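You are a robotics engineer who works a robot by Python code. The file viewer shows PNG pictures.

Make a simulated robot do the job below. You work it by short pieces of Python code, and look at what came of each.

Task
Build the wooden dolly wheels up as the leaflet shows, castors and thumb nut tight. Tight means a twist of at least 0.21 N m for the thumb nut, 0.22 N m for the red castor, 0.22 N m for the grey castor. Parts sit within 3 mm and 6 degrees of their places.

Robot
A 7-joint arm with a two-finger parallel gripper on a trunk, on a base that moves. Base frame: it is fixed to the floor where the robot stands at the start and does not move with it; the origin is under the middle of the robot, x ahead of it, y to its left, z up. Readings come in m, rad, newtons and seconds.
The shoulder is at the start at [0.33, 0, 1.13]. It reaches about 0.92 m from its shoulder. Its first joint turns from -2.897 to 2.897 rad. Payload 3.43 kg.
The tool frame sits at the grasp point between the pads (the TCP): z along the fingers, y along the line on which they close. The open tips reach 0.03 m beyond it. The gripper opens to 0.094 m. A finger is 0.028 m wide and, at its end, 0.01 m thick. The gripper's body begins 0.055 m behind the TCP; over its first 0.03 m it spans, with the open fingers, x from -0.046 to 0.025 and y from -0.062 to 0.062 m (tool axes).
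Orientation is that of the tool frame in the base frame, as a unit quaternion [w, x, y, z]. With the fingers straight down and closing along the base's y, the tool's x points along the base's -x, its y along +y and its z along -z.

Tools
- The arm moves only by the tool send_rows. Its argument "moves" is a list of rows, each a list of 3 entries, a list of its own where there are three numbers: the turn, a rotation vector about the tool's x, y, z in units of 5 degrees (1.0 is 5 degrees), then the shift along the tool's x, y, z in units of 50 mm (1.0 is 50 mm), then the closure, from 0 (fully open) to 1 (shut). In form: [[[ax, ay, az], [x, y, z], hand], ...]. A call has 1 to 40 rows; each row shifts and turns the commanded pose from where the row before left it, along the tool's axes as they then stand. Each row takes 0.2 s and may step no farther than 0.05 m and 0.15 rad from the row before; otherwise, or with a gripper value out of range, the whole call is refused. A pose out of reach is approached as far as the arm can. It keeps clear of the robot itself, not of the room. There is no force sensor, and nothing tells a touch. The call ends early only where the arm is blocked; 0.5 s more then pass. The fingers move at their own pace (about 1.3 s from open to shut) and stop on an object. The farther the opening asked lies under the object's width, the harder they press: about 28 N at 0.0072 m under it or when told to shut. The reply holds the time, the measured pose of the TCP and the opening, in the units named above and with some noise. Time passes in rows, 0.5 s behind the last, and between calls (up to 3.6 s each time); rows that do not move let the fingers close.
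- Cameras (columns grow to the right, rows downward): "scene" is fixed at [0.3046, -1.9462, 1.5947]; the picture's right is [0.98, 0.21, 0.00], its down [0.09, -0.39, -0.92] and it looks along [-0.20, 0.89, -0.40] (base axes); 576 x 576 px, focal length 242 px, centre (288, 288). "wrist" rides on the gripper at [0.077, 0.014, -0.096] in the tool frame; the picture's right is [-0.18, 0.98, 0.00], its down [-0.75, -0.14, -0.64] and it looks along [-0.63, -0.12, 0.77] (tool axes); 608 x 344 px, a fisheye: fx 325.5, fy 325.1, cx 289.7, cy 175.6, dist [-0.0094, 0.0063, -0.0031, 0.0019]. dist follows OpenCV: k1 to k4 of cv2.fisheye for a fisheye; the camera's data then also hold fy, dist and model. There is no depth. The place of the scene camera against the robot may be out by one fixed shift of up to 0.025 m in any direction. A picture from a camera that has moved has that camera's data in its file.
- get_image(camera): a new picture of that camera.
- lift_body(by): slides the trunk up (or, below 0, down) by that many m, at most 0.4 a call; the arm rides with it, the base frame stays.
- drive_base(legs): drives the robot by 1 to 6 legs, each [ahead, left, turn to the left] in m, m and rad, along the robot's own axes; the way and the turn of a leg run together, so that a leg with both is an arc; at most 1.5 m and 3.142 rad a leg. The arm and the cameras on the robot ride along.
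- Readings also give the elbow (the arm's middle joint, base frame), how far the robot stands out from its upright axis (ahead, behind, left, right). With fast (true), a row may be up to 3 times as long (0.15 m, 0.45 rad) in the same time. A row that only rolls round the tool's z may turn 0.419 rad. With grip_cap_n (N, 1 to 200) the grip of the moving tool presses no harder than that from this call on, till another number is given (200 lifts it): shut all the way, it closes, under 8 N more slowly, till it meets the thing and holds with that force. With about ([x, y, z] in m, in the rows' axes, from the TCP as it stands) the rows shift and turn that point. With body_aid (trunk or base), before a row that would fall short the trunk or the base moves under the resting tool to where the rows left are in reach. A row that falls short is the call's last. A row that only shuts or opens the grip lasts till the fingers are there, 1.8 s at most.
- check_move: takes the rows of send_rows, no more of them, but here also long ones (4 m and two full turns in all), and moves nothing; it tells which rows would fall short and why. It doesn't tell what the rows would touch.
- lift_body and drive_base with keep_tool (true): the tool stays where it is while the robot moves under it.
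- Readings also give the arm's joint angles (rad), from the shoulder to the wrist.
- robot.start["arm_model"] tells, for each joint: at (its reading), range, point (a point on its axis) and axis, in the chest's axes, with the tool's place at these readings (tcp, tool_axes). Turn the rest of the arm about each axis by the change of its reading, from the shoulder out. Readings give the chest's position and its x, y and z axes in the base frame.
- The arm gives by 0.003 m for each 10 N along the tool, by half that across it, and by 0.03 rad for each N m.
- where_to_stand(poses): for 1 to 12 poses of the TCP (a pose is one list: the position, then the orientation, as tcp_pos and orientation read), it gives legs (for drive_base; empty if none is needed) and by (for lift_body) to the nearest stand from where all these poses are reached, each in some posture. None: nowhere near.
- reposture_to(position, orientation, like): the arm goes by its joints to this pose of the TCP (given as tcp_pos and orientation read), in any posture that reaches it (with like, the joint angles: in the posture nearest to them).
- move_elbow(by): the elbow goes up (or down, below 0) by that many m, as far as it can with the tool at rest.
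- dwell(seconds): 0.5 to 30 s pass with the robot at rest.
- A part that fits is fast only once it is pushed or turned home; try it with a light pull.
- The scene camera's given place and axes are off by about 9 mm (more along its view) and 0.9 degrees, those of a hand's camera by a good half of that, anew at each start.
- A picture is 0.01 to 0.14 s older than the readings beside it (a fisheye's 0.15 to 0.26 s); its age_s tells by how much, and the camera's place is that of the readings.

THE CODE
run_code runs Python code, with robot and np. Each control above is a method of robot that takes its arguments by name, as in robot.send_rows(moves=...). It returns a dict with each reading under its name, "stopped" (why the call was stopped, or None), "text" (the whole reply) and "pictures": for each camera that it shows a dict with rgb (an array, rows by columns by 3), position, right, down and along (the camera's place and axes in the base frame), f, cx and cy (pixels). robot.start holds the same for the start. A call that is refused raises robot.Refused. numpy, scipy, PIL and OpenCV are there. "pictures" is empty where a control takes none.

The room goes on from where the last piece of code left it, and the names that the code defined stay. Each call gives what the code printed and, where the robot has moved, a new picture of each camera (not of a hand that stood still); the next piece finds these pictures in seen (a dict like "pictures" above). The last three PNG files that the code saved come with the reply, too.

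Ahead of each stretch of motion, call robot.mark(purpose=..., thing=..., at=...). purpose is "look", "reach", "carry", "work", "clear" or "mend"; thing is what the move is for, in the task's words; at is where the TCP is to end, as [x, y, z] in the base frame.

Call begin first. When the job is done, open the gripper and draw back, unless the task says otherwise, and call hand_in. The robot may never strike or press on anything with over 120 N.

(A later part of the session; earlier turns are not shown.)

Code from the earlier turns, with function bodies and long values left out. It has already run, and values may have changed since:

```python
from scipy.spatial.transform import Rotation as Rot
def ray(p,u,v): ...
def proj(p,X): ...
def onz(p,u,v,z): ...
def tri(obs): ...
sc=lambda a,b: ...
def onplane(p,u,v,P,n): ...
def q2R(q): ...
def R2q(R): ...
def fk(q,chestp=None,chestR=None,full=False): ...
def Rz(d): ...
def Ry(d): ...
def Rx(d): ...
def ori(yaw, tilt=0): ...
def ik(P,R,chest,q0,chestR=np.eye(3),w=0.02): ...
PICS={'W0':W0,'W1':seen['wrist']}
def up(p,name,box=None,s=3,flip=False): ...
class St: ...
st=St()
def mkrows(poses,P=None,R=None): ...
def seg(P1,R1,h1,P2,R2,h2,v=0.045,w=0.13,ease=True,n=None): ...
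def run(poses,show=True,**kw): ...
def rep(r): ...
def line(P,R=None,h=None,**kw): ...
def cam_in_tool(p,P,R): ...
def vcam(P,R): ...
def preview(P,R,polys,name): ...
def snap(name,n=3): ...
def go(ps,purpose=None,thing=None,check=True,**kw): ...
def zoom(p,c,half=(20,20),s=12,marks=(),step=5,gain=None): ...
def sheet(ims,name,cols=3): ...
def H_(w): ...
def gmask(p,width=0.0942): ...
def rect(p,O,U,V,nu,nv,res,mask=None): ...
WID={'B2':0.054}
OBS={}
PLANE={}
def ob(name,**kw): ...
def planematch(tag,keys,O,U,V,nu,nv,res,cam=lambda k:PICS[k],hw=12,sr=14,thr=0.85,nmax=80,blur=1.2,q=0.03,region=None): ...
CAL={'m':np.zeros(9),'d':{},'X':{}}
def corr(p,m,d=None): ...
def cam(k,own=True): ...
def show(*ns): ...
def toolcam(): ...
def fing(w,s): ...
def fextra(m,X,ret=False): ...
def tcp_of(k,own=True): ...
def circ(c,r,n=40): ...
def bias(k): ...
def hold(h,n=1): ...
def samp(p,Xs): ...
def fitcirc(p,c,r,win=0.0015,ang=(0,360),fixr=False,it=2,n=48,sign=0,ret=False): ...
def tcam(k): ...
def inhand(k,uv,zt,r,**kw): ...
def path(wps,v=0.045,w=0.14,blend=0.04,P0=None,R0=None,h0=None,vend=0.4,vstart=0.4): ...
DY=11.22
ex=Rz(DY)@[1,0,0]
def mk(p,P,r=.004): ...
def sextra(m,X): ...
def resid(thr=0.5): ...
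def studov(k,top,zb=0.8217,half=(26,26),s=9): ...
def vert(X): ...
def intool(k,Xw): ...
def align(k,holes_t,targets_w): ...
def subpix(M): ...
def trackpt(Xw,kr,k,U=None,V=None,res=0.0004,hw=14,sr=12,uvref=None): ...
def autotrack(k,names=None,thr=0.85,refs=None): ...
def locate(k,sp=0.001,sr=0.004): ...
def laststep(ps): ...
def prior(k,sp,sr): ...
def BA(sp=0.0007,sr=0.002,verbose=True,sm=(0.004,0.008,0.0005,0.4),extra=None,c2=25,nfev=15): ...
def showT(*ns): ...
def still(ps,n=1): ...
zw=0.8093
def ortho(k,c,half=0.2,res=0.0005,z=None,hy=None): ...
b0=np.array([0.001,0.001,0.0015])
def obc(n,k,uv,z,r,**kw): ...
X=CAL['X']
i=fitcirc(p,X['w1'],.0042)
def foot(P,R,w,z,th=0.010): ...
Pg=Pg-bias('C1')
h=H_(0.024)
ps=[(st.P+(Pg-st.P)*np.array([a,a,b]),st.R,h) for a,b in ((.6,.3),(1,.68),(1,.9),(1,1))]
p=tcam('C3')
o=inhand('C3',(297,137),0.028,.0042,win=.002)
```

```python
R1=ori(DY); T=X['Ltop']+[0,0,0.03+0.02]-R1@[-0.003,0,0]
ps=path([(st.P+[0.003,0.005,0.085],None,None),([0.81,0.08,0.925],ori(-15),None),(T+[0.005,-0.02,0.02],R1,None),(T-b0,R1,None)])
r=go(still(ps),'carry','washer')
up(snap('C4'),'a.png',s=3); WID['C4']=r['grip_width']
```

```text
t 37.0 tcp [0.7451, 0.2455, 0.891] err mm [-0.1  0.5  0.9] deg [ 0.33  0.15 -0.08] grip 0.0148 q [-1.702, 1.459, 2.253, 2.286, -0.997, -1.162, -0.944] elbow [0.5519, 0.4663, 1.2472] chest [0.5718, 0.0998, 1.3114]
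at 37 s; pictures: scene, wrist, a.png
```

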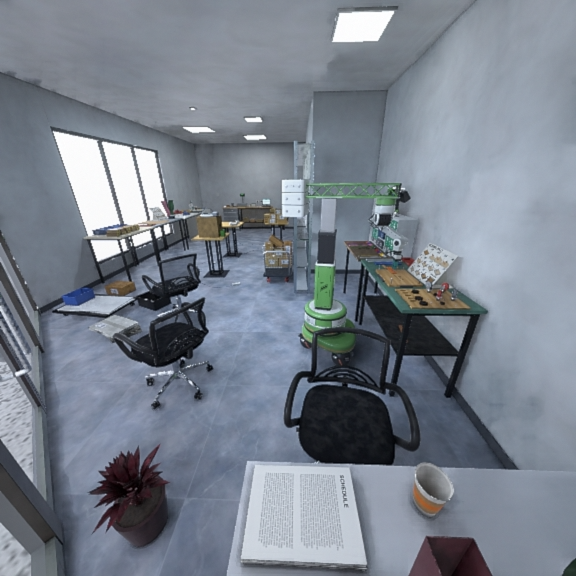

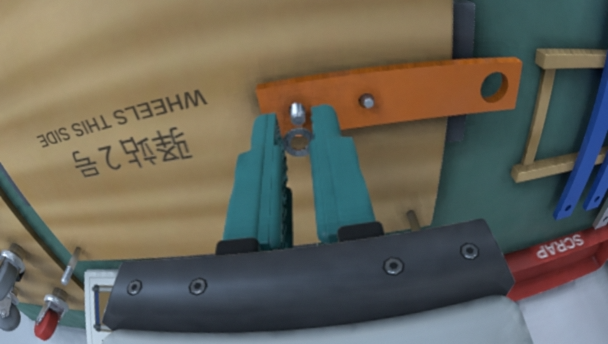

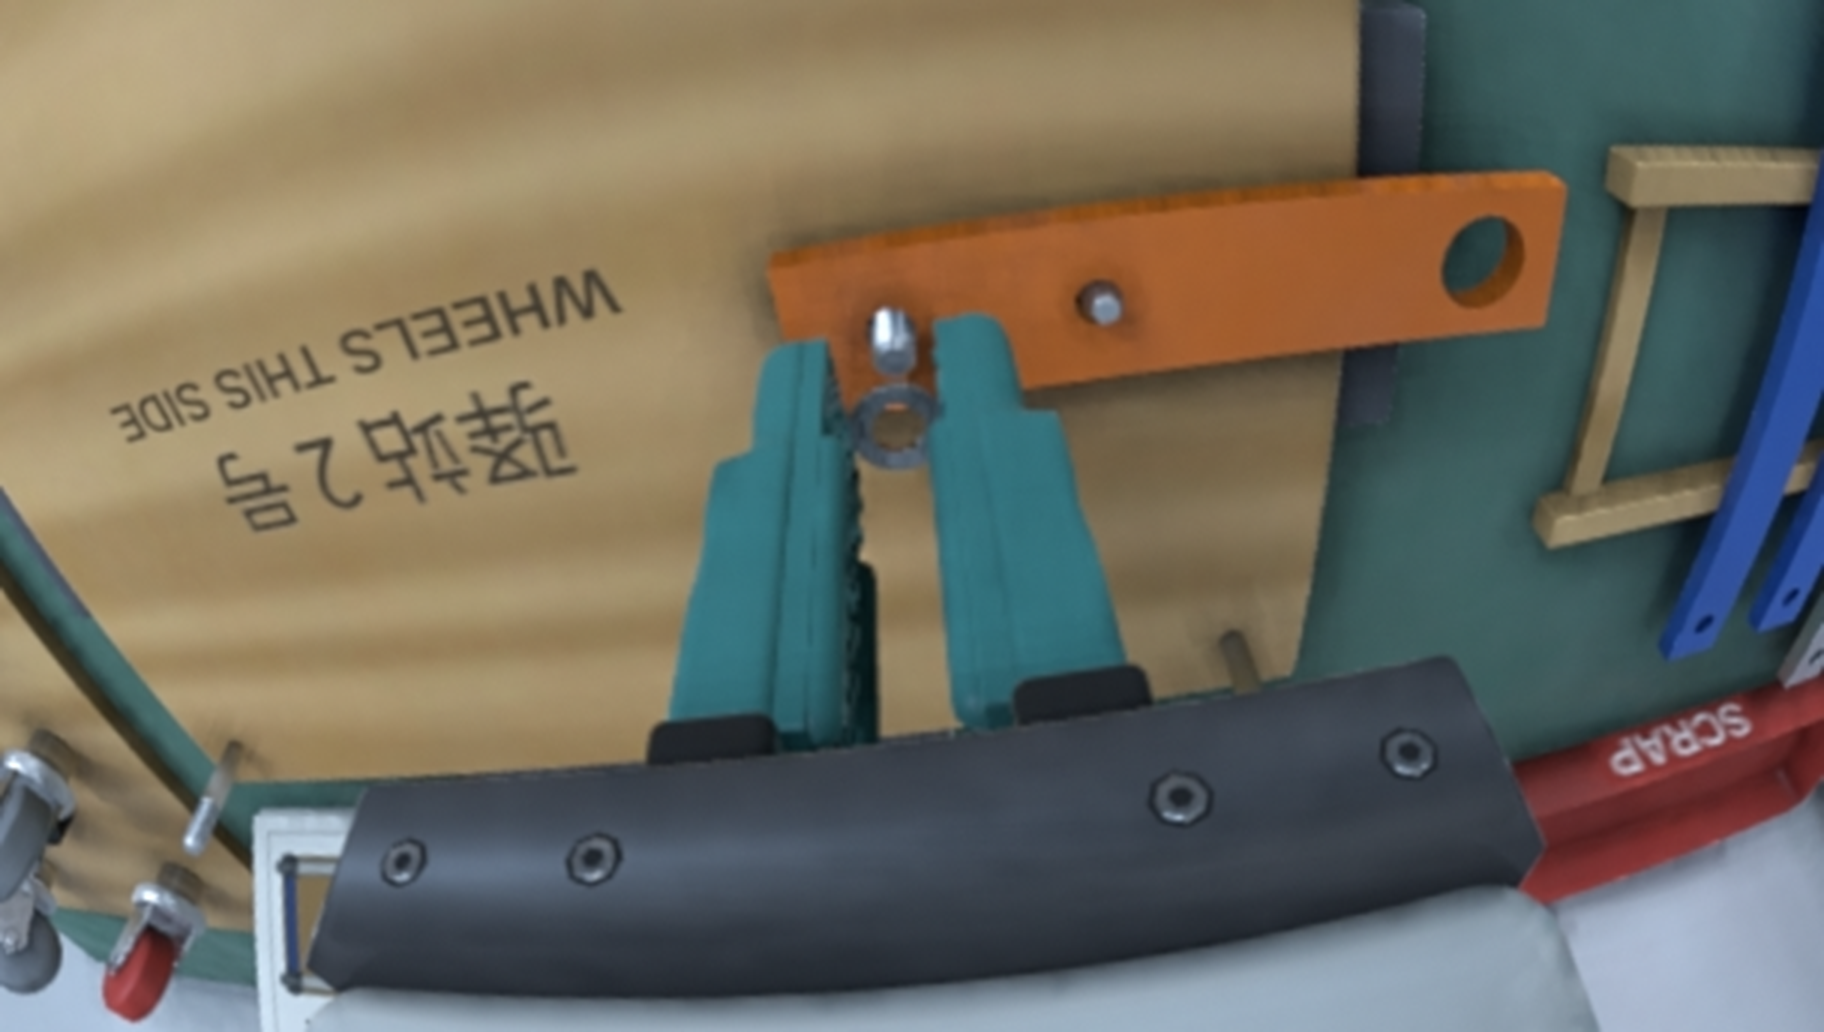

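```python
p=cam('C4'); tp=tcam('C4')
oi=inhand('C4',(298.3,142),0.028,.0042,win=.0015); oo=fitcirc(tp,oi[0],.008,win=.0015); print(oi,oo)
sheet([zoom(p,(298,128),(24,32),12,[proj(tp,circ(oi[0],oi[1])),proj(tp,circ(oo[0],oo[1])),proj(p,circ(X['Ltop'],.003))],gain=.8),zoom(p,(367,102),(16,16),14,mk(p,X['Ptop'],.0027)),studov('C4',X['FRtop'],half=(16,26),s=12),zoom(p,(411,215),(16,16),14,mk(p,X['FLbase']))],'a.png',3)
```

```text
(array([-0.0036,  0.    ,  0.028 ]), np.float64(0.004299019483020619), 0.20641343132545728) (array([-0.0032,  0.0005,  0.028 ]), np.float64(0.008384850195354092), 0.12694486051381493)
at 37 s; pictures: a.png
```

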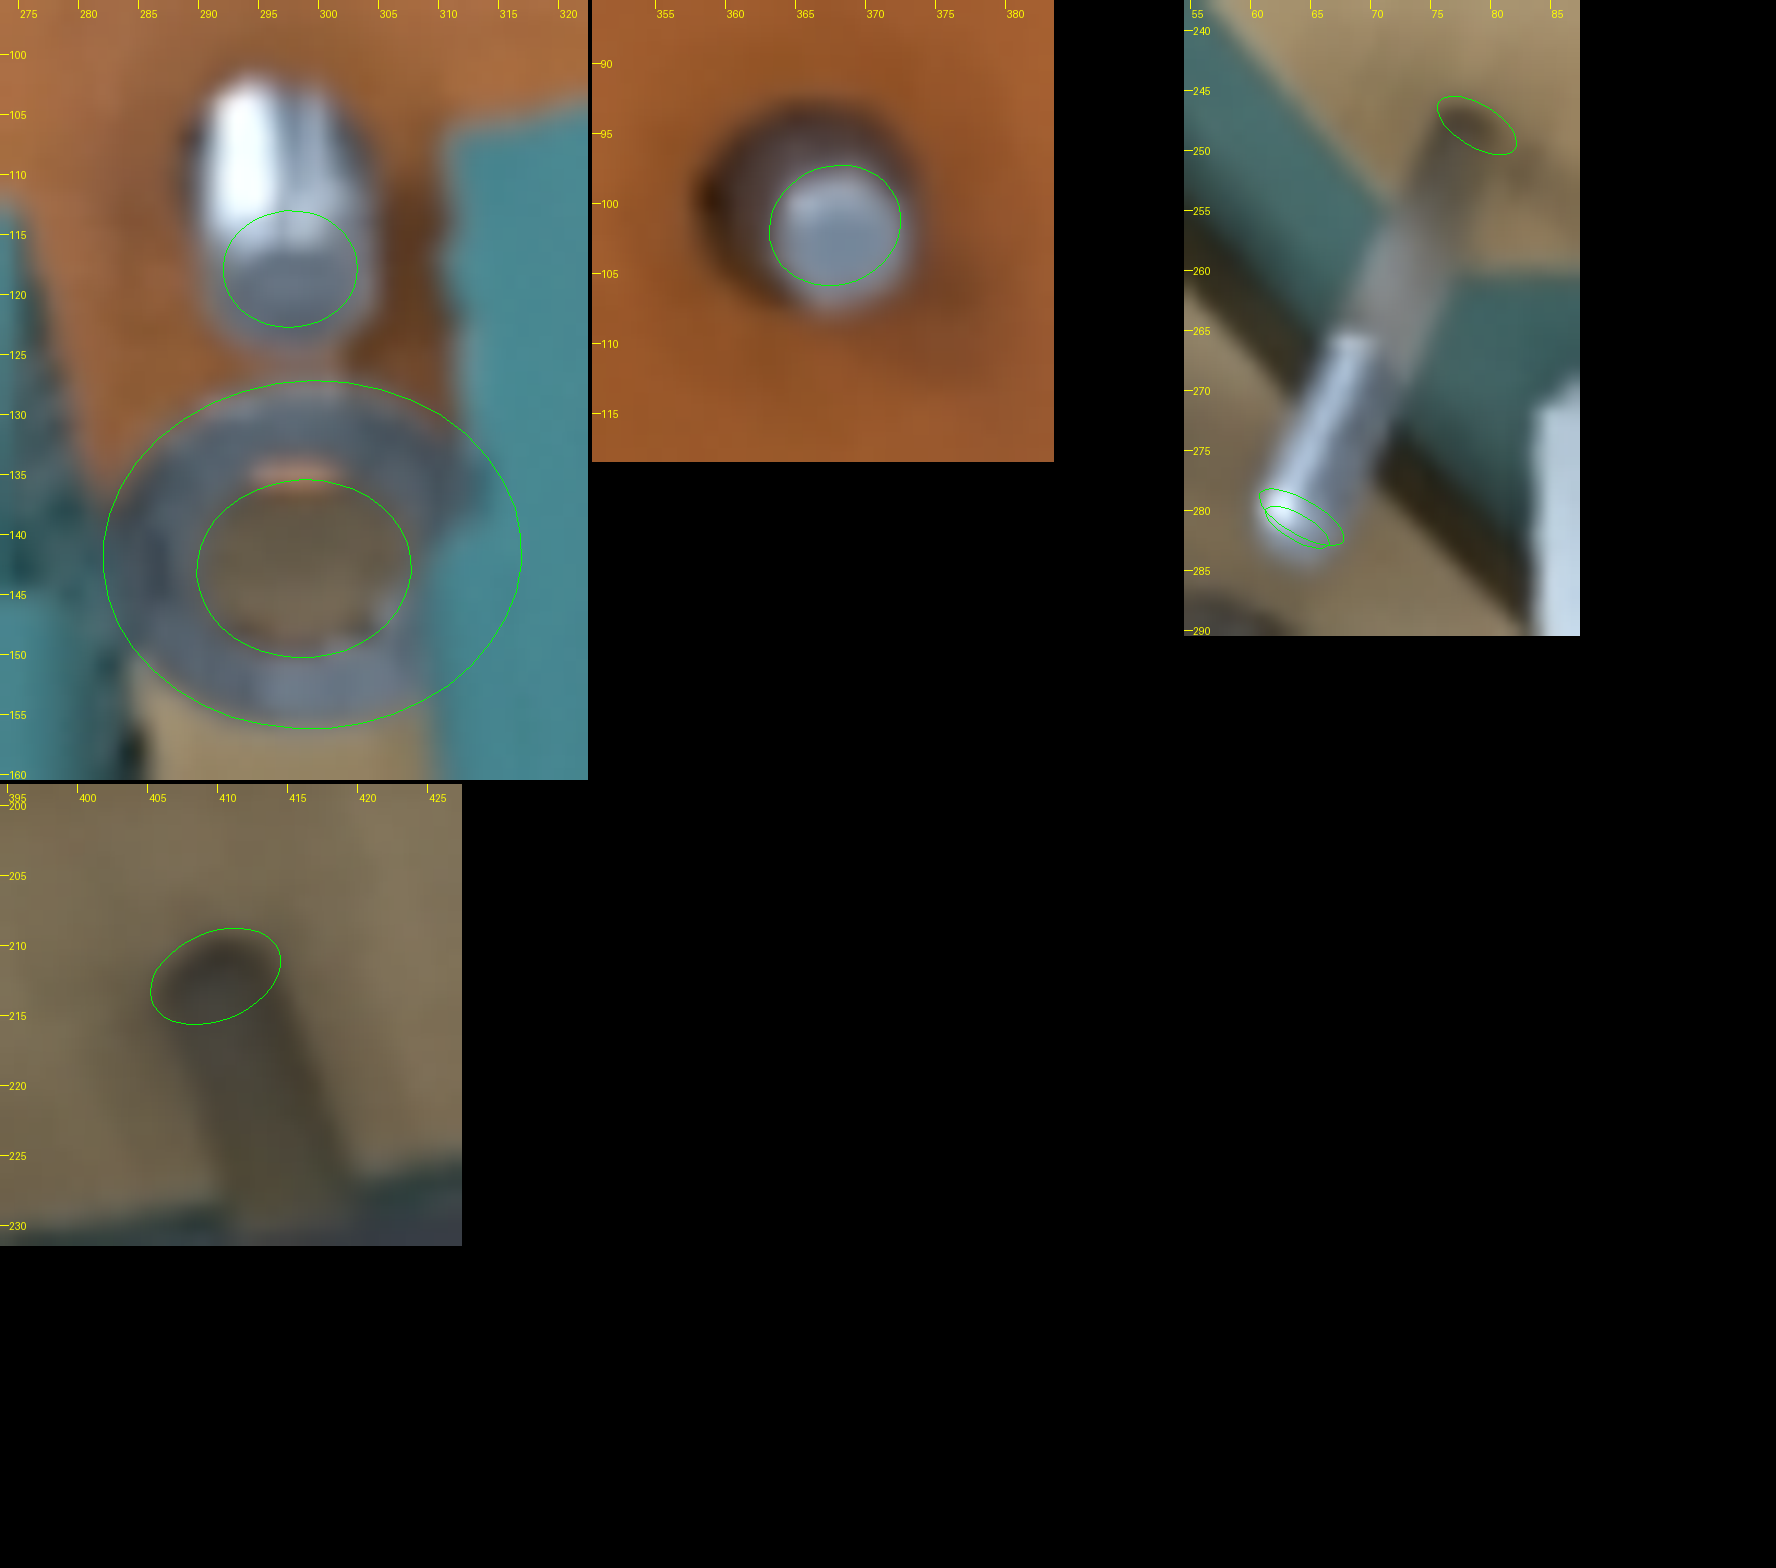

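```python
ob('Ltop',C4=(297.6,120.0)); ob('Ptop',C4=(368.0,103.2)); ob('FRtop',C4=(63.6,282.7)); ob('FRbase',C4=(78.3,248.5)); ob('FLbase',C4=(410.3,212.2))
BA(extra=vert,verbose=False); X=CAL['X']; resid(0.7); print(CAL['m'],CAL['d']['C4'],bias('C4')); showT('NRtop','FRtop','FLtop','NLtop','Ltop','Ptop','NRbase')
tp=tcam('C4'); wh=onz(tp,298.7,141.3,0.0289); s_=intool('C4',X['Ltop']); print(wh,s_,onz(tp,297.6,120,s_[2]))
Pn,Rn,_=align('C4',[wh],[X['Ltop']]); print(Pn-st.P)
Pn[2]+=0.0025
ps=[(st.P+(Pn-st.P)*np.array([a,a,b]),st.R,1.0) for a,b in ((.7,.4),(1,.8),(1,1))]
r=go(still(ps),'carry','washer')
snap('C5'); WID['C5']=r['grip_width']; tp=tcam('C5')
sheet([zoom(tp,(298,138),(22,22),16,[proj(tp,circ(wh+[0,0,.0025],.003))],gain=.7)],'a.png')
```

```text
FRtop B1 [-0.59  0.59]
FRbase B1 [ 0.66 -0.56]
[ 0.0061 -0.0036 -0.006  -0.0077  0.0036 -0.0074 -0.0001  0.0948  0.2514] [-0.0004 -0.     -0.0005  0.0009 -0.0013 -0.0002] [0.0014 0.0004 0.001 ]
NRtop [ 0.6883 -0.0152  0.8645] [0. 0. 0.] [0.6 0.6 0.9]
FRtop [0.9039 0.0269 0.8648] [219.6  -0.6   0.3] [0.6 0.5 0.9]
FLtop [0.8431 0.3414 0.865 ] [221.2 319.7   0.5] [0.5 0.4 0.9]
NLtop [0.6272 0.2991 0.8647] [  1.2 320.3   0.2] [0.5 0.4 0.9]
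Ltop [0.7494 0.2466 0.8419] [110.8 245.  -22.5] [0.4 0.4 0.9]
Ptop [0.7419 0.2856 0.8345] [111.1 284.7 -30. ] [0.4 0.4 0.9]
NRbase [ 0.6884 -0.0152  0.8225] [  0.1   0.  -42. ] [0.6 0.6 1. ]
[-0.0033  0.0001  0.0289] [-0.0028  0.0002  0.0491] [-0.003   0.0001  0.0491]
[-0.0005  0.0002 -0.0202]
t 37.9 tcp [0.7465, 0.2444, 0.8728] err mm [ 1.8 -0.9  0.5] deg [ 0.33  0.15 -0.2 ] grip 0.0148 q [-1.698, 1.428, 2.281, 2.25, -0.963, -1.148, -0.935] elbow [0.5528, 0.4673, 1.233] chest [0.5718, 0.0999, 1.3114]
at 38 s; pictures: scene, wrist, a.png
```

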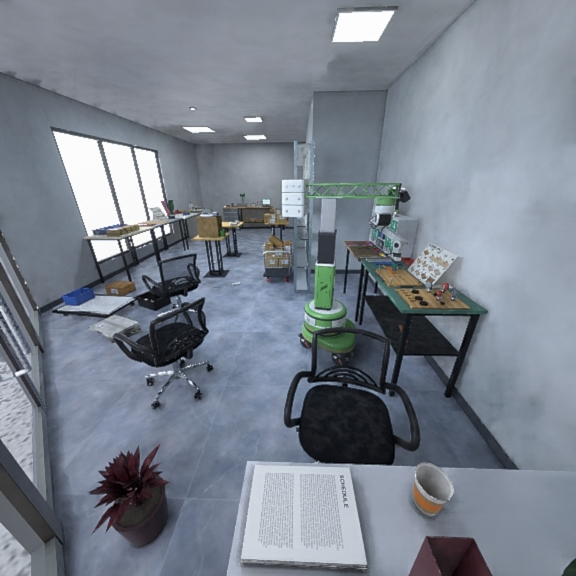

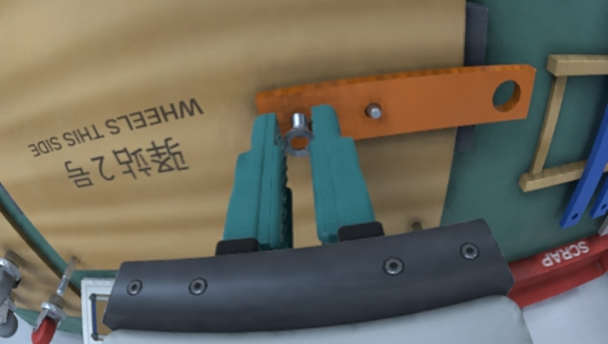

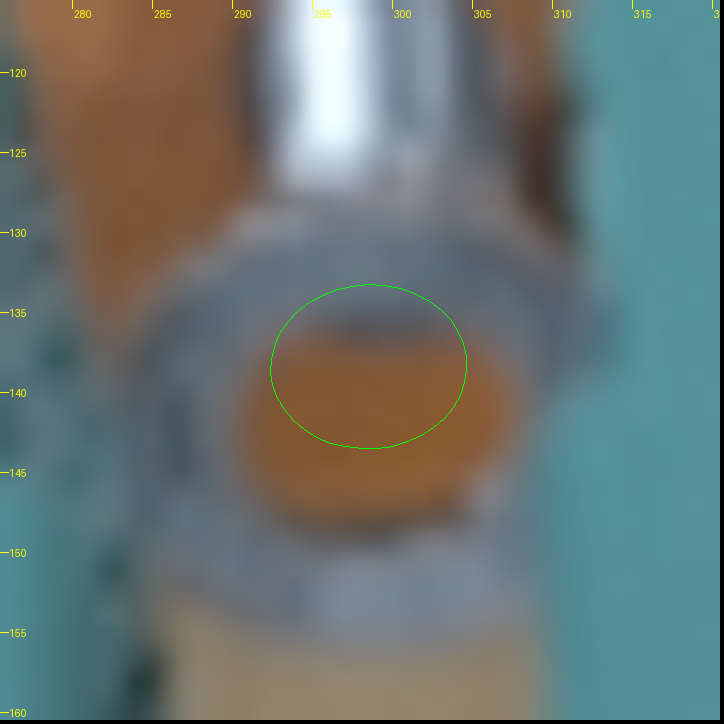

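```python
p=cam('C5'); print(PICS['C5']['age_s'],PICS['C4']['age_s'])
print(proj(p,np.array([X['Ltop'],X['Ptop'],X['FRtop']])))
sheet([zoom(p,(298,128),(24,24),11,[proj(p,circ(X['Ltop'],.003)),proj(p,circ(np.r_[X['Ltop'][:2],.8305],.004))],gain=.8),zoom(p,(374,113),(16,16),14,mk(p,X['Ptop'],.0027)),studov('C5',X['FRtop'],half=(16,24),s=11)],'a.png',3)
```

```text
0.239 0.236
[[299.0844 133.8967]
 [375.8973 115.1604]
 [ 57.4502 295.6039]]
at 38 s; pictures: a.png
```

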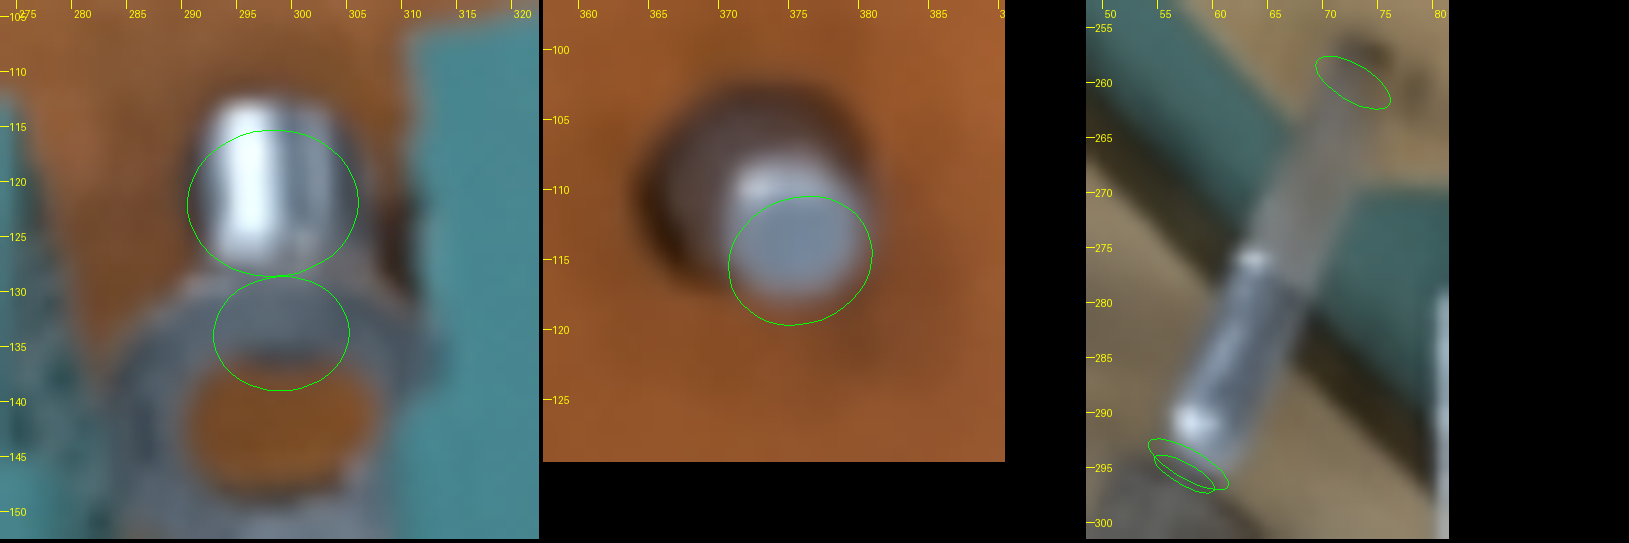

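```python
ob('Ptop',C5=(375.8,113.3)); ob('FRtop',C5=(58.3,293.7)); ob('FRbase',C5=(73.6,258.3)); ob('Ltop',C5=(299.0,131.5))
locate('C5')
for k in ['B3','B6','B7','B8','C1','C2','C3','C4','C5']:
    Pc,Rc=PICS[k]['cmd']; rd=PICS[k]['read']; P0,R0=tcp_of(k,False); P,R=tcp_of(k)
    cRr=np.array(rd['chest axes']).T; Pf,Rf=fk(rd['joint angles'],np.array(rd['chest position']),cRr)
    f=lambda v:((v-Pc)*1e3).round(1); g=lambda R_:Rot.from_matrix(R_@Rc.T).as_rotvec(degrees=True).round(2)
    print(k,'read',f(np.array(rd['tcp_pos'])),'pic',f(P0),'fk',f(Pf),'BA',f(P) if k in CAL['d'] else '','| rot read',g(q2R(rd['orientation'])),'pic',g(R0),'BA',g(R) if k in CAL['d'] else '')
print(intool('C5',X['Ltop']),wh)
```

```text
C5 4 med 0.22 bad [] d [0.48 0.09 1.15] [-0.22 -0.14 -0.08] bias [4.22 0.42 2.66] [ 0.03 -0.23 -0.2 ]
B3 read [-0.2 -0.6  2.6] pic [2.1 1.8 2. ] fk [-1.7  1.1  1.6] BA [1.4 0.8 1.9] | rot read [-0.09 -0.24 -0.05] pic [-0.18 -0.15  0.09] BA [-0.19 -0.14 -0.07]
B6 read [0.3 2.4 0.5] pic [-0.1  0.4  2. ] fk [0.4 2.1 2.4] BA [1.2 1.8 1.5] | rot read [ 0.    0.   -0.13] pic [-0.02  0.06  0.05] BA [ 0.06 -0.01  0.01]
B7 read [-0.9  2.4  2.5] pic [1.7 1.4 1.7] fk [-0.3  1.4  1.8] BA  | rot read [ 0.07  0.09 -0.18] pic [0.09 0.1  0.01] BA 
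B8 read [1.1 0.3 1.4] pic [1.4 1.7 0.6] fk [0.5 0.7 2.8] BA  | rot read [ 0.16  0.02 -0.18] pic [ 0.15  0.11 -0.08] BA 
C1 read [-0.6 -0.2 -0.3] pic [ 1.2 -1.   1.4] fk [-0.4  0.3  1.5] BA [ 1.3 -0.5  1.2] | rot read [ 0.21 -0.09 -0.25] pic [ 0.01 -0.08 -0.27] BA [ 0.02 -0.08 -0.27]
C2 read [-0.6  1.3  2.2] pic [1.7 1.4 2.5] fk [-0.4  1.6  1.7] BA  | rot read [0.05 0.11 0.11] pic [0.12 0.07 0.15] BA 
C3 read [-0.3  1.3  2.2] pic [2.  1.4 2.6] fk [0.5 1.8 1.7] BA  | rot read [-0.11  0.05  0.11] pic [0.02 0.08 0.14] BA 
C4 read [-0.1  0.5  0.9] pic [1.9 0.5 1.5] fk [ 0.5 -1.   1.4] BA [1.4 0.4 1. ] | rot read [ 0.33  0.15 -0.08] pic [0.39 0.04 0.02] BA [ 0.44 -0.03  0.01]
C5 read [ 1.8 -0.9  0.5] pic [3.7 0.3 1.5] fk [ 1.5 -0.5  1.9] BA [4.2 0.4 2.7] | rot read [ 0.33  0.15 -0.2 ] pic [ 0.24 -0.08 -0.12] BA [ 0.03 -0.23 -0.2 ]
[-0.0004  0.0009  0.033 ] [-0.0033  0.0001  0.0289]
at 38 s; pictures: none, as the robot has not moved
```

```python
Pn,Rn,_=align('C5',[wh],[X['Ltop']]); print(Pn-st.P)
Pn[2]+=0.0015
ps=[(st.P+(Pn-st.P)*np.array([a,a,b]),st.R,1.0) for a,b in ((1,.3),(1,1))]
r=go(still(ps),'carry','washer')
snap('C6'); WID['C6']=r['grip_width']; tp=tcam('C6'); p=cam('C6')
sheet([zoom(tp,(298,134),(22,24),14,[proj(tp,circ(wh+[0,0,.0015],.003))],gain=.7),zoom(p,(376,116),(16,16),14,mk(p,X['Ptop'],.0027))],'a.png')
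```

```text
[-0.0029  0.0002 -0.0041]
t 38.6 tcp [0.7441, 0.2468, 0.8707] err mm [2.3 1.3 1. ] deg [ 0.33  0.15 -0.08] grip 0.0148 q [-1.703, 1.424, 2.29, 2.248, -0.955, -1.143, -0.934] elbow [0.5492, 0.4645, 1.2328] chest [0.5718, 0.0998, 1.3114]
at 39 s; pictures: scene, wrist, a.png
```

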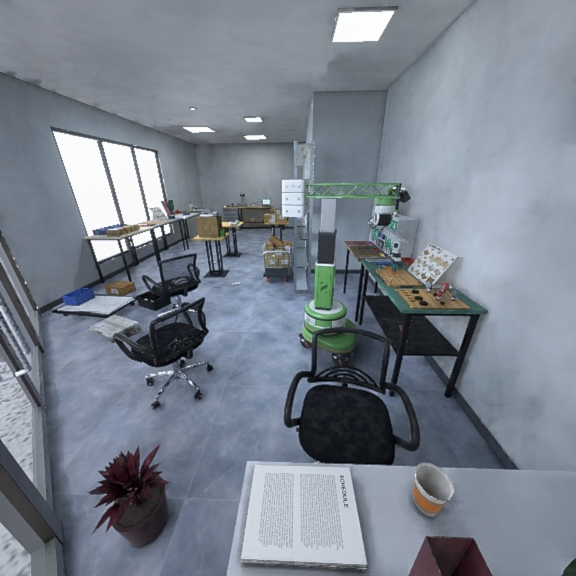

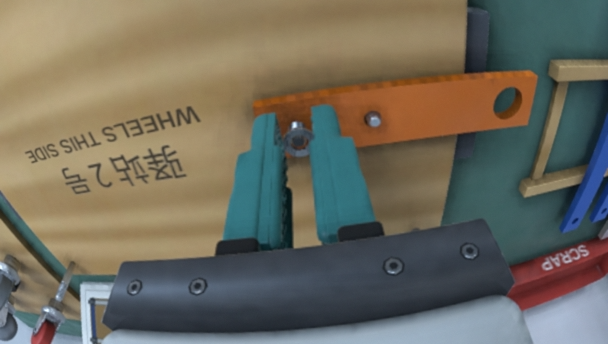

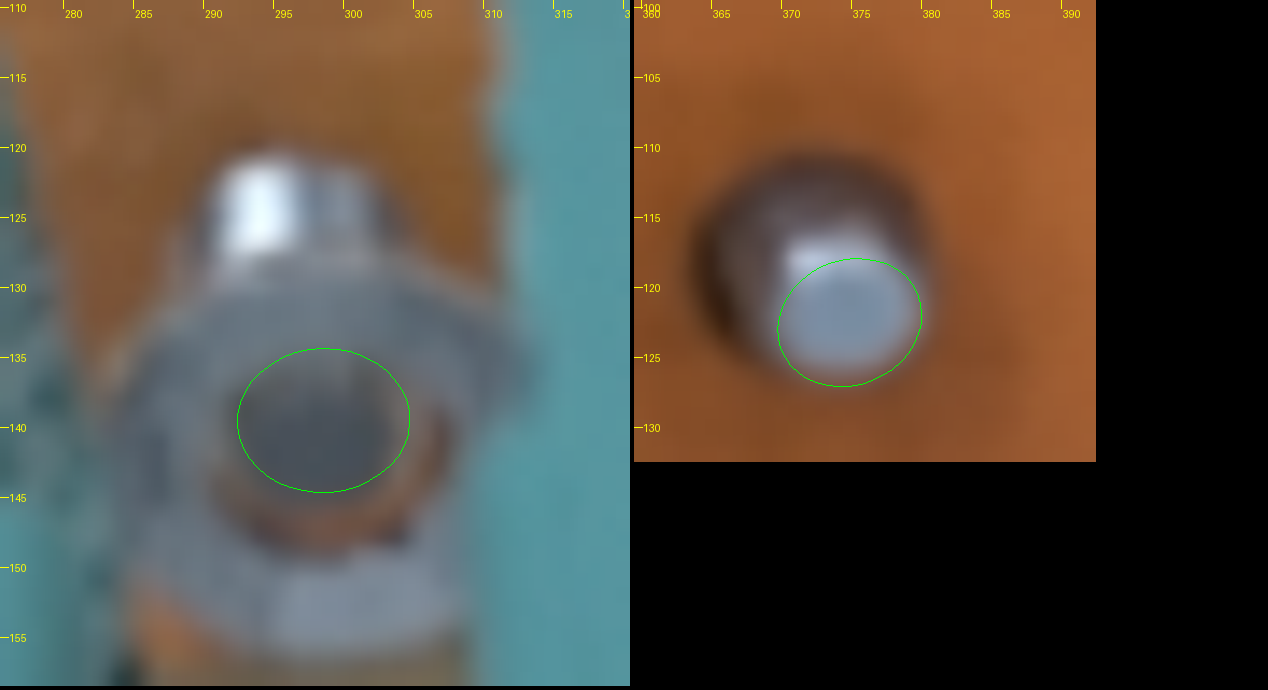

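```python
P1=st.P+st.R@[0,-0.0004,0]
ps=[(P1-[0,0,d],st.R,1.0) for d in (.0015,.0035,.006)]
r=go(still(ps),'carry','washer')
snap('C7'); WID['C7']=r['grip_width']; tp=tcam('C7'); p=cam('C7')
sheet([zoom(tp,(298,138),(22,24),14,gain=.7)],'a.png')
```

```text
t 39.6 tcp [0.7433, 0.245, 0.8667] err mm [ 1.4 -0.1  3. ] deg [ 0.25 -0.21  0.03] grip 0.014 q [-1.705, 1.417, 2.295, 2.239, -0.946, -1.14, -0.932] elbow [0.5525, 0.4654, 1.231] chest [0.5718, 0.0998, 1.3115]
at 40 s; pictures: scene, wrist, a.png
```

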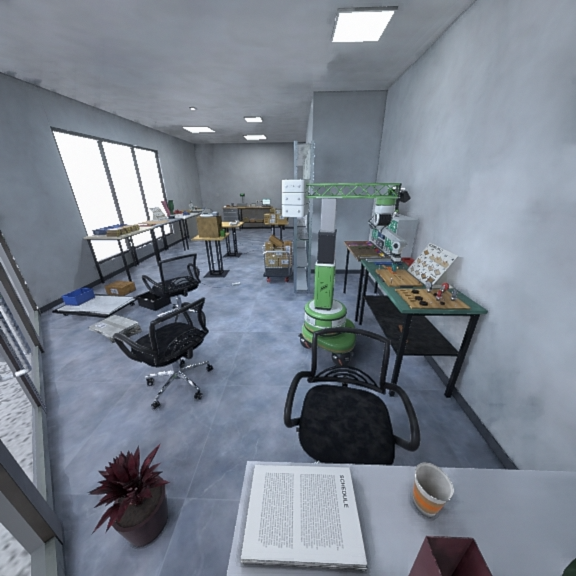

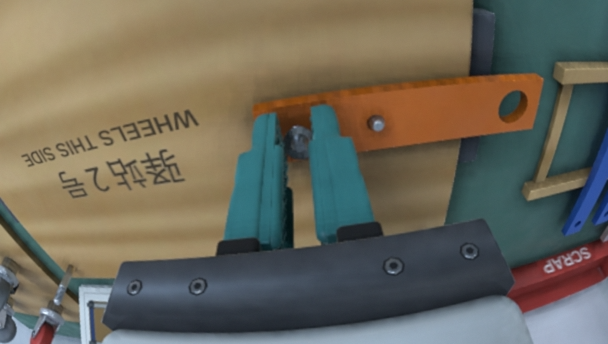

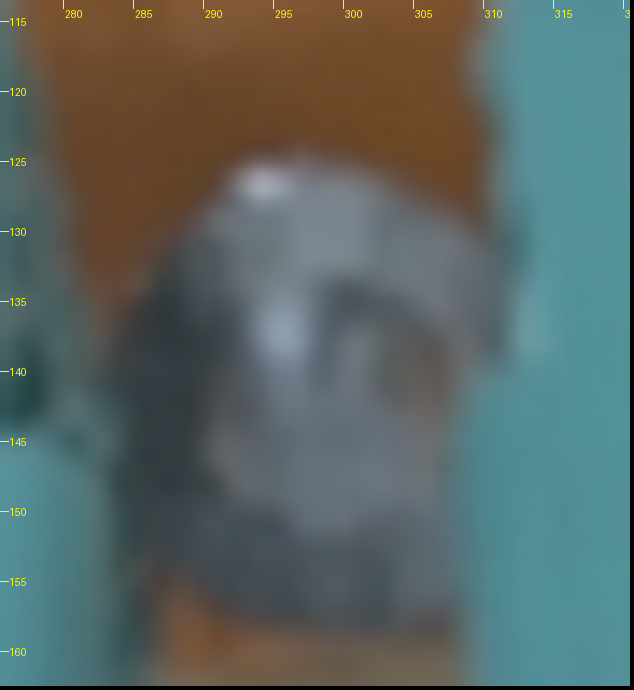

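```python
snap('C7',8); p=cam('C7'); tp=tcam('C7')
def enh(p,lo=20,hi=170): return dict(p,rgb=np.clip((p['rgb'].astype(float)-lo)*255/(hi-lo),0,255).astype(np.uint8))
def ring(c,r,tilt,dz=0): 
    t=np.linspace(0,2*np.pi,40); return np.array(c)+np.stack([r*np.cos(t),r*np.sin(t),0*t+dz],1)@Ry(-tilt).T
sheet([zoom(enh(tp),(298,140),(22,24),12),zoom(enh(tcam('C6')),(298,140),(22,24),12),zoom(p,(376,124),(16,16),14,mk(p,X['Ptop'],.0027)),
  zoom(enh(tp),(298,140),(22,24),12,[proj(tp,ring(wh,.008,30,-.0008)),proj(tp,ring(wh,.0042,30,-.0008))]),zoom(enh(tcam('C6')),(298,140),(22,24),12,[proj(tp,ring(wh,.008,0,-.0008)),proj(tp,ring(wh,.0042,0,-.0008)),proj(tp,ring(wh,.0042,0,.0008))]),studov('C7',X['FRtop'],half=(16,24),s=11)],'a.png',3)
```

```text
at 40 s; pictures: a.png
```

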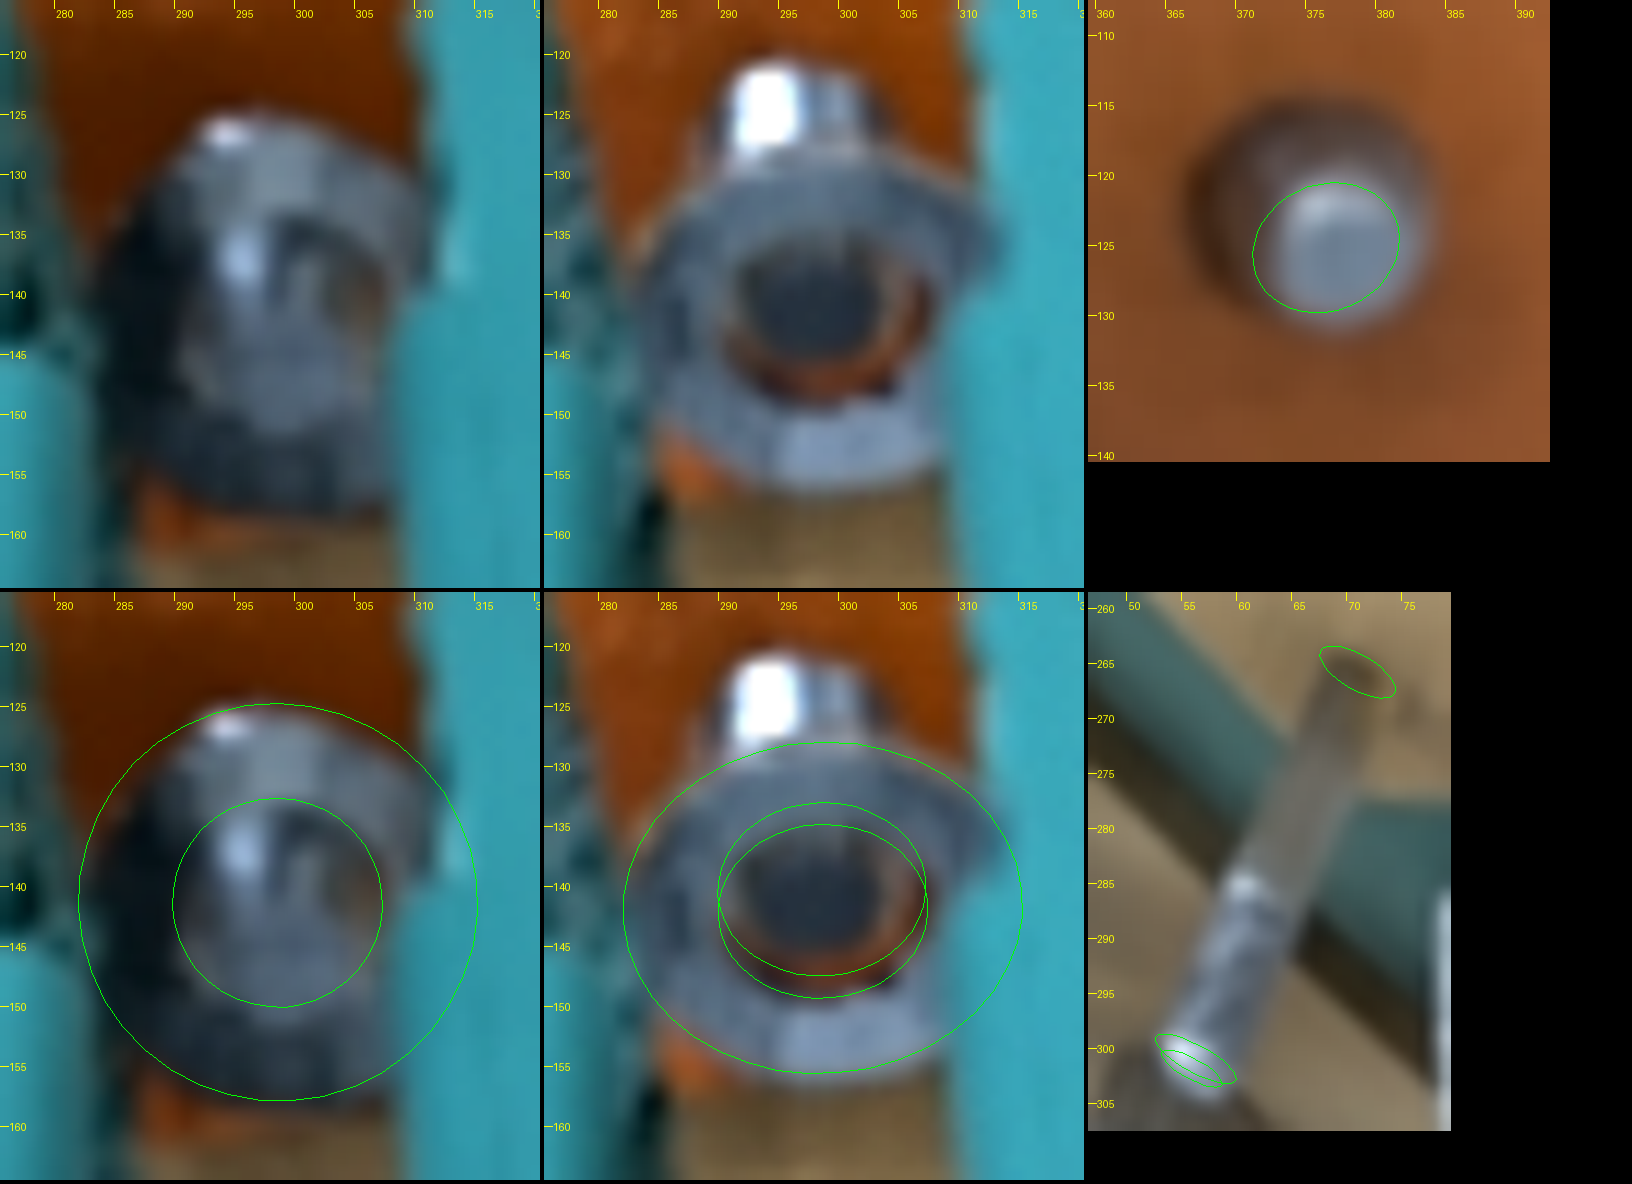

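```python
def about(P,R,pt,R2,shift=np.zeros(3)): return P+R@pt-R2@pt+shift
R0_=st.R.copy(); P0_=st.P.copy(); ps=[]
for tilt,dz in [(0,.005),(-2,.009),(-8,.010),(-15,.010),(-21,.010),(-25,.010),(-26,.010)]:
    R2=ori(DY,tilt); ps.append((about(P0_,R0_,wh,R2,np.array([0,0,dz])),R2,1.0))
r=go(still(ps),'mend','washer')
snap('C8',6); WID['C8']=r['grip_width']; tp=tcam('C8'); p=cam('C8')
sheet([zoom(tp,(298,140),(24,24),14,gain=.8),zoom(p,(298,140),(24,24),14,mk(p,X['Ltop'],.003),gain=.8)],'a.png')
```

```text
t 41.4 tcp [0.7565, 0.2491, 0.8745] err mm [1.8 1.5 2.3] deg [ 0.11 -0.09 -0.05] grip 0.014 q [-1.473, 1.41, 2.258, 1.932, -1.459, -1.339, -0.71] elbow [0.6345, 0.4582, 1.2302] chest [0.5719, 0.0999, 1.3114]
at 41 s; pictures: scene, wrist, a.png
```

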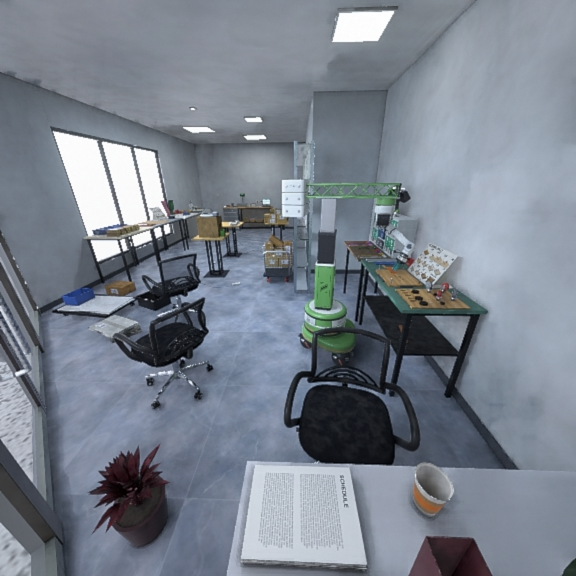

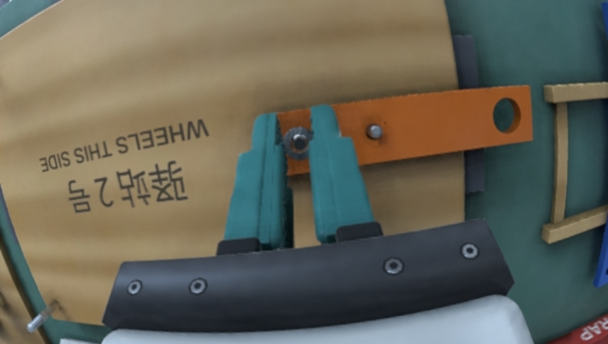

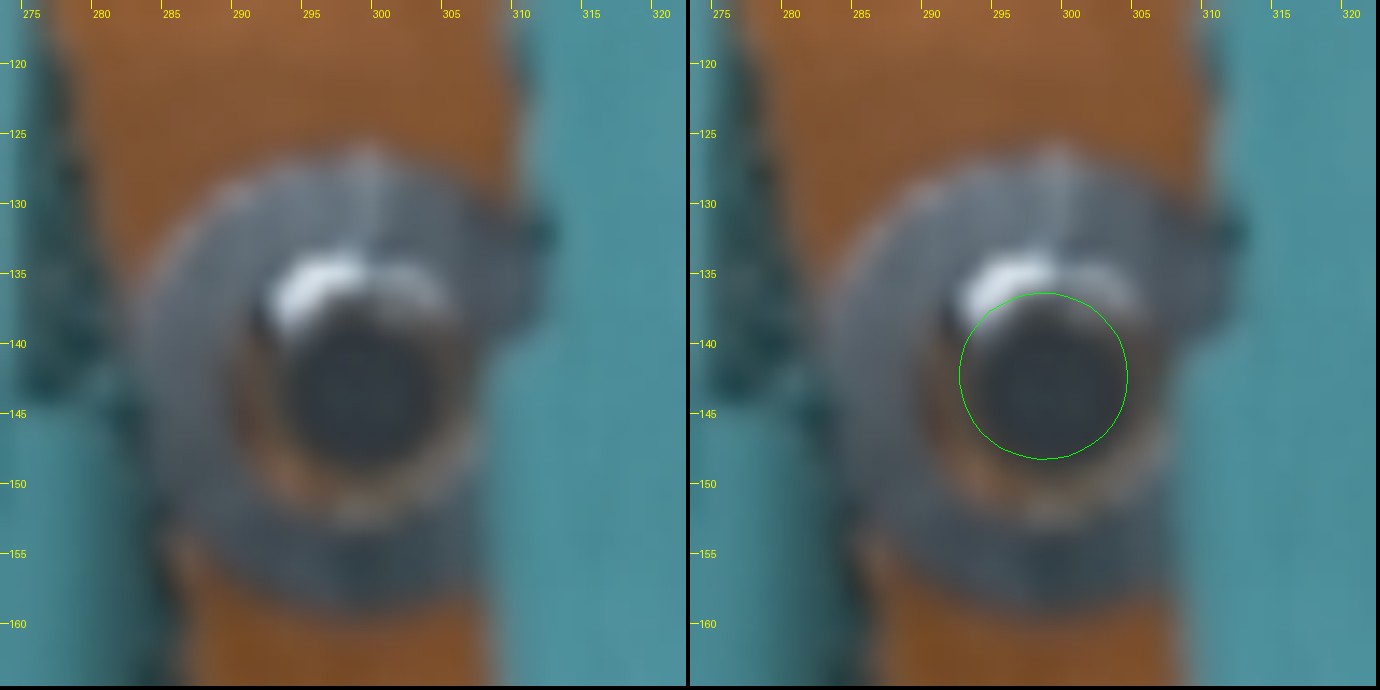

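```python
print(X['Ltop'][2]-(tcp_of('C8')[0]+tcp_of('C8')[1]@wh)[2])
P1=st.P+st.R@[0,0.0003,0]
r=go(still([(P1-[0,0,d],st.R,1.0) for d in (.003,.0055)]),'mend','washer')
snap('C9',4); WID['C9']=r['grip_width']; tp=tcam('C9'); p=cam('C9')
print(X['Ltop'][2]-(tcp_of('C9')[0]+tcp_of('C9')[1]@wh)[2])
sheet([zoom(tp,(298,143),(22,22),14,gain=.8)],'a.png')
```

```text
-0.005109959098303474
t 42.3 tcp [0.7564, 0.2492, 0.8688] err mm [1.8 1.3 2.1] deg [ 0.11 -0.09 -0.05] grip 0.014 q [-1.473, 1.4, 2.265, 1.923, -1.45, -1.333, -0.707] elbow [0.6355, 0.4542, 1.2262] chest [0.5719, 0.0998, 1.3114]
0.0015606177368744367
at 42 s; pictures: scene, wrist, a.png
```

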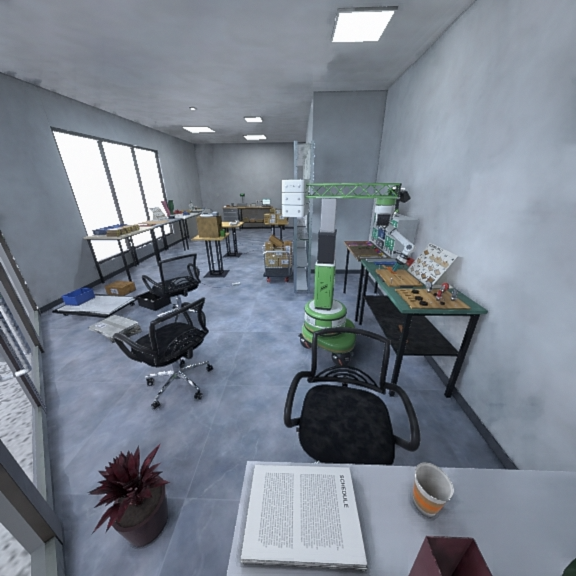

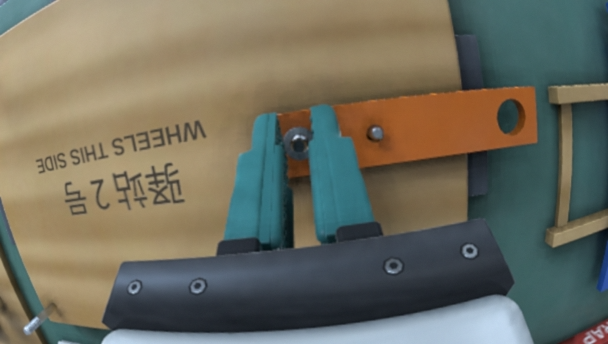

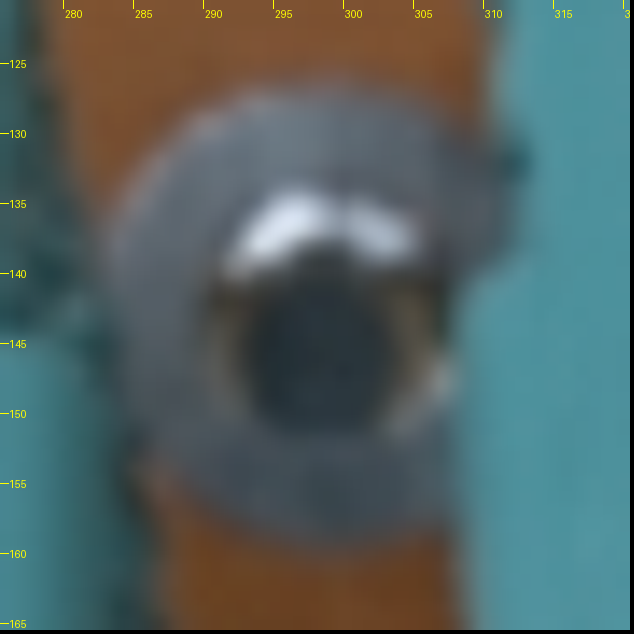

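```python
P1=st.P+0.0011*ex
r=go(still([(P1-[0,0,d],st.R,1.0) for d in (0,.002)]),'mend','washer')
snap('C10',4); WID['C10']=r['grip_width']; tp=tcam('C10'); p=cam('C10')
print(X['Ltop'][2]-(tcp_of('C10')[0]+tcp_of('C10')[1]@wh)[2])
sheet([zoom(tp,(298,143),(22,22),14,gain=.8)],'a.png')
```

```text
t 43.1 tcp [0.7575, 0.249, 0.8667] err mm [1.8 0.9 2. ] deg [ 0.11 -0.09 -0.05] grip 0.014 q [-1.47, 1.395, 2.265, 1.915, -1.45, -1.333, -0.703] elbow [0.6367, 0.4584, 1.2214] chest [0.5719, 0.0998, 1.3114]
0.0029490024183975727
at 43 s; pictures: scene, wrist, a.png
```

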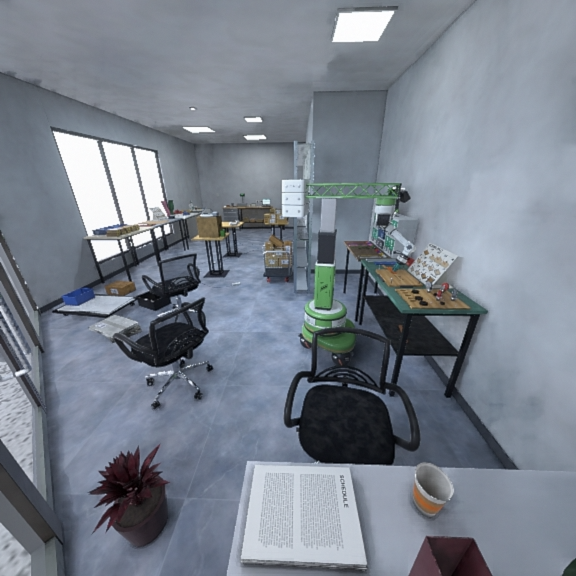

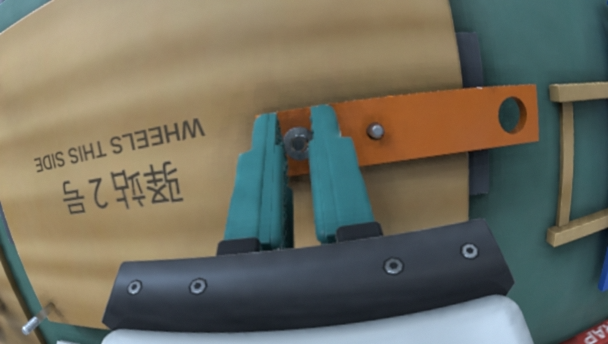

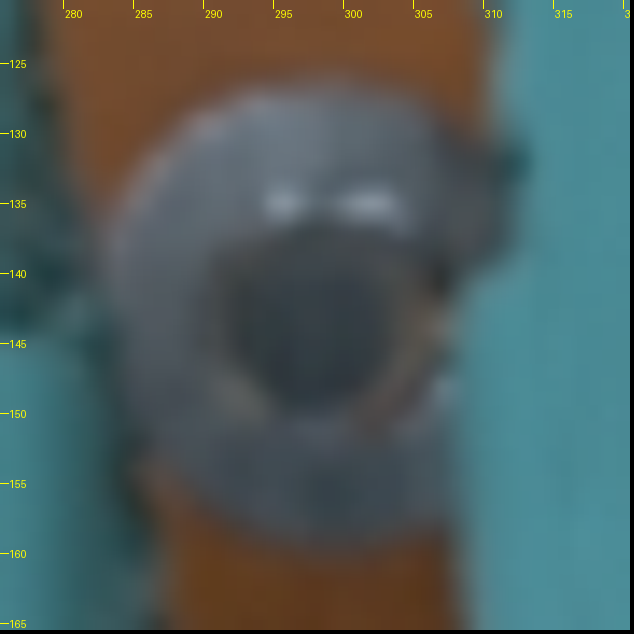

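```python
P1=st.P+st.R@[0,-0.0002,0]
r=go(still([(P1-[0,0,d],st.R,1.0) for d in (0.0025,)]),'mend','washer')
snap('C11',4); WID['C11']=r['grip_width']; tp=tcam('C11'); p=cam('C11')
print(X['Ltop'][2]-(tcp_of('C11')[0]+tcp_of('C11')[1]@wh)[2])
sheet([zoom(tp,(298,143),(22,22),14,gain=.8)],'a.png')
```

```text
t 43.6 tcp [0.757, 0.2478, 0.8644] err mm [ 1.3 -0.1  2.2] deg [ 0.11 -0.09 -0.05] grip 0.014 q [-1.468, 1.391, 2.269, 1.909, -1.447, -1.332, -0.702] elbow [0.6348, 0.4569, 1.2221] chest [0.5719, 0.0998, 1.3114]
0.006263255119092648
at 44 s; pictures: scene, wrist, a.png
```

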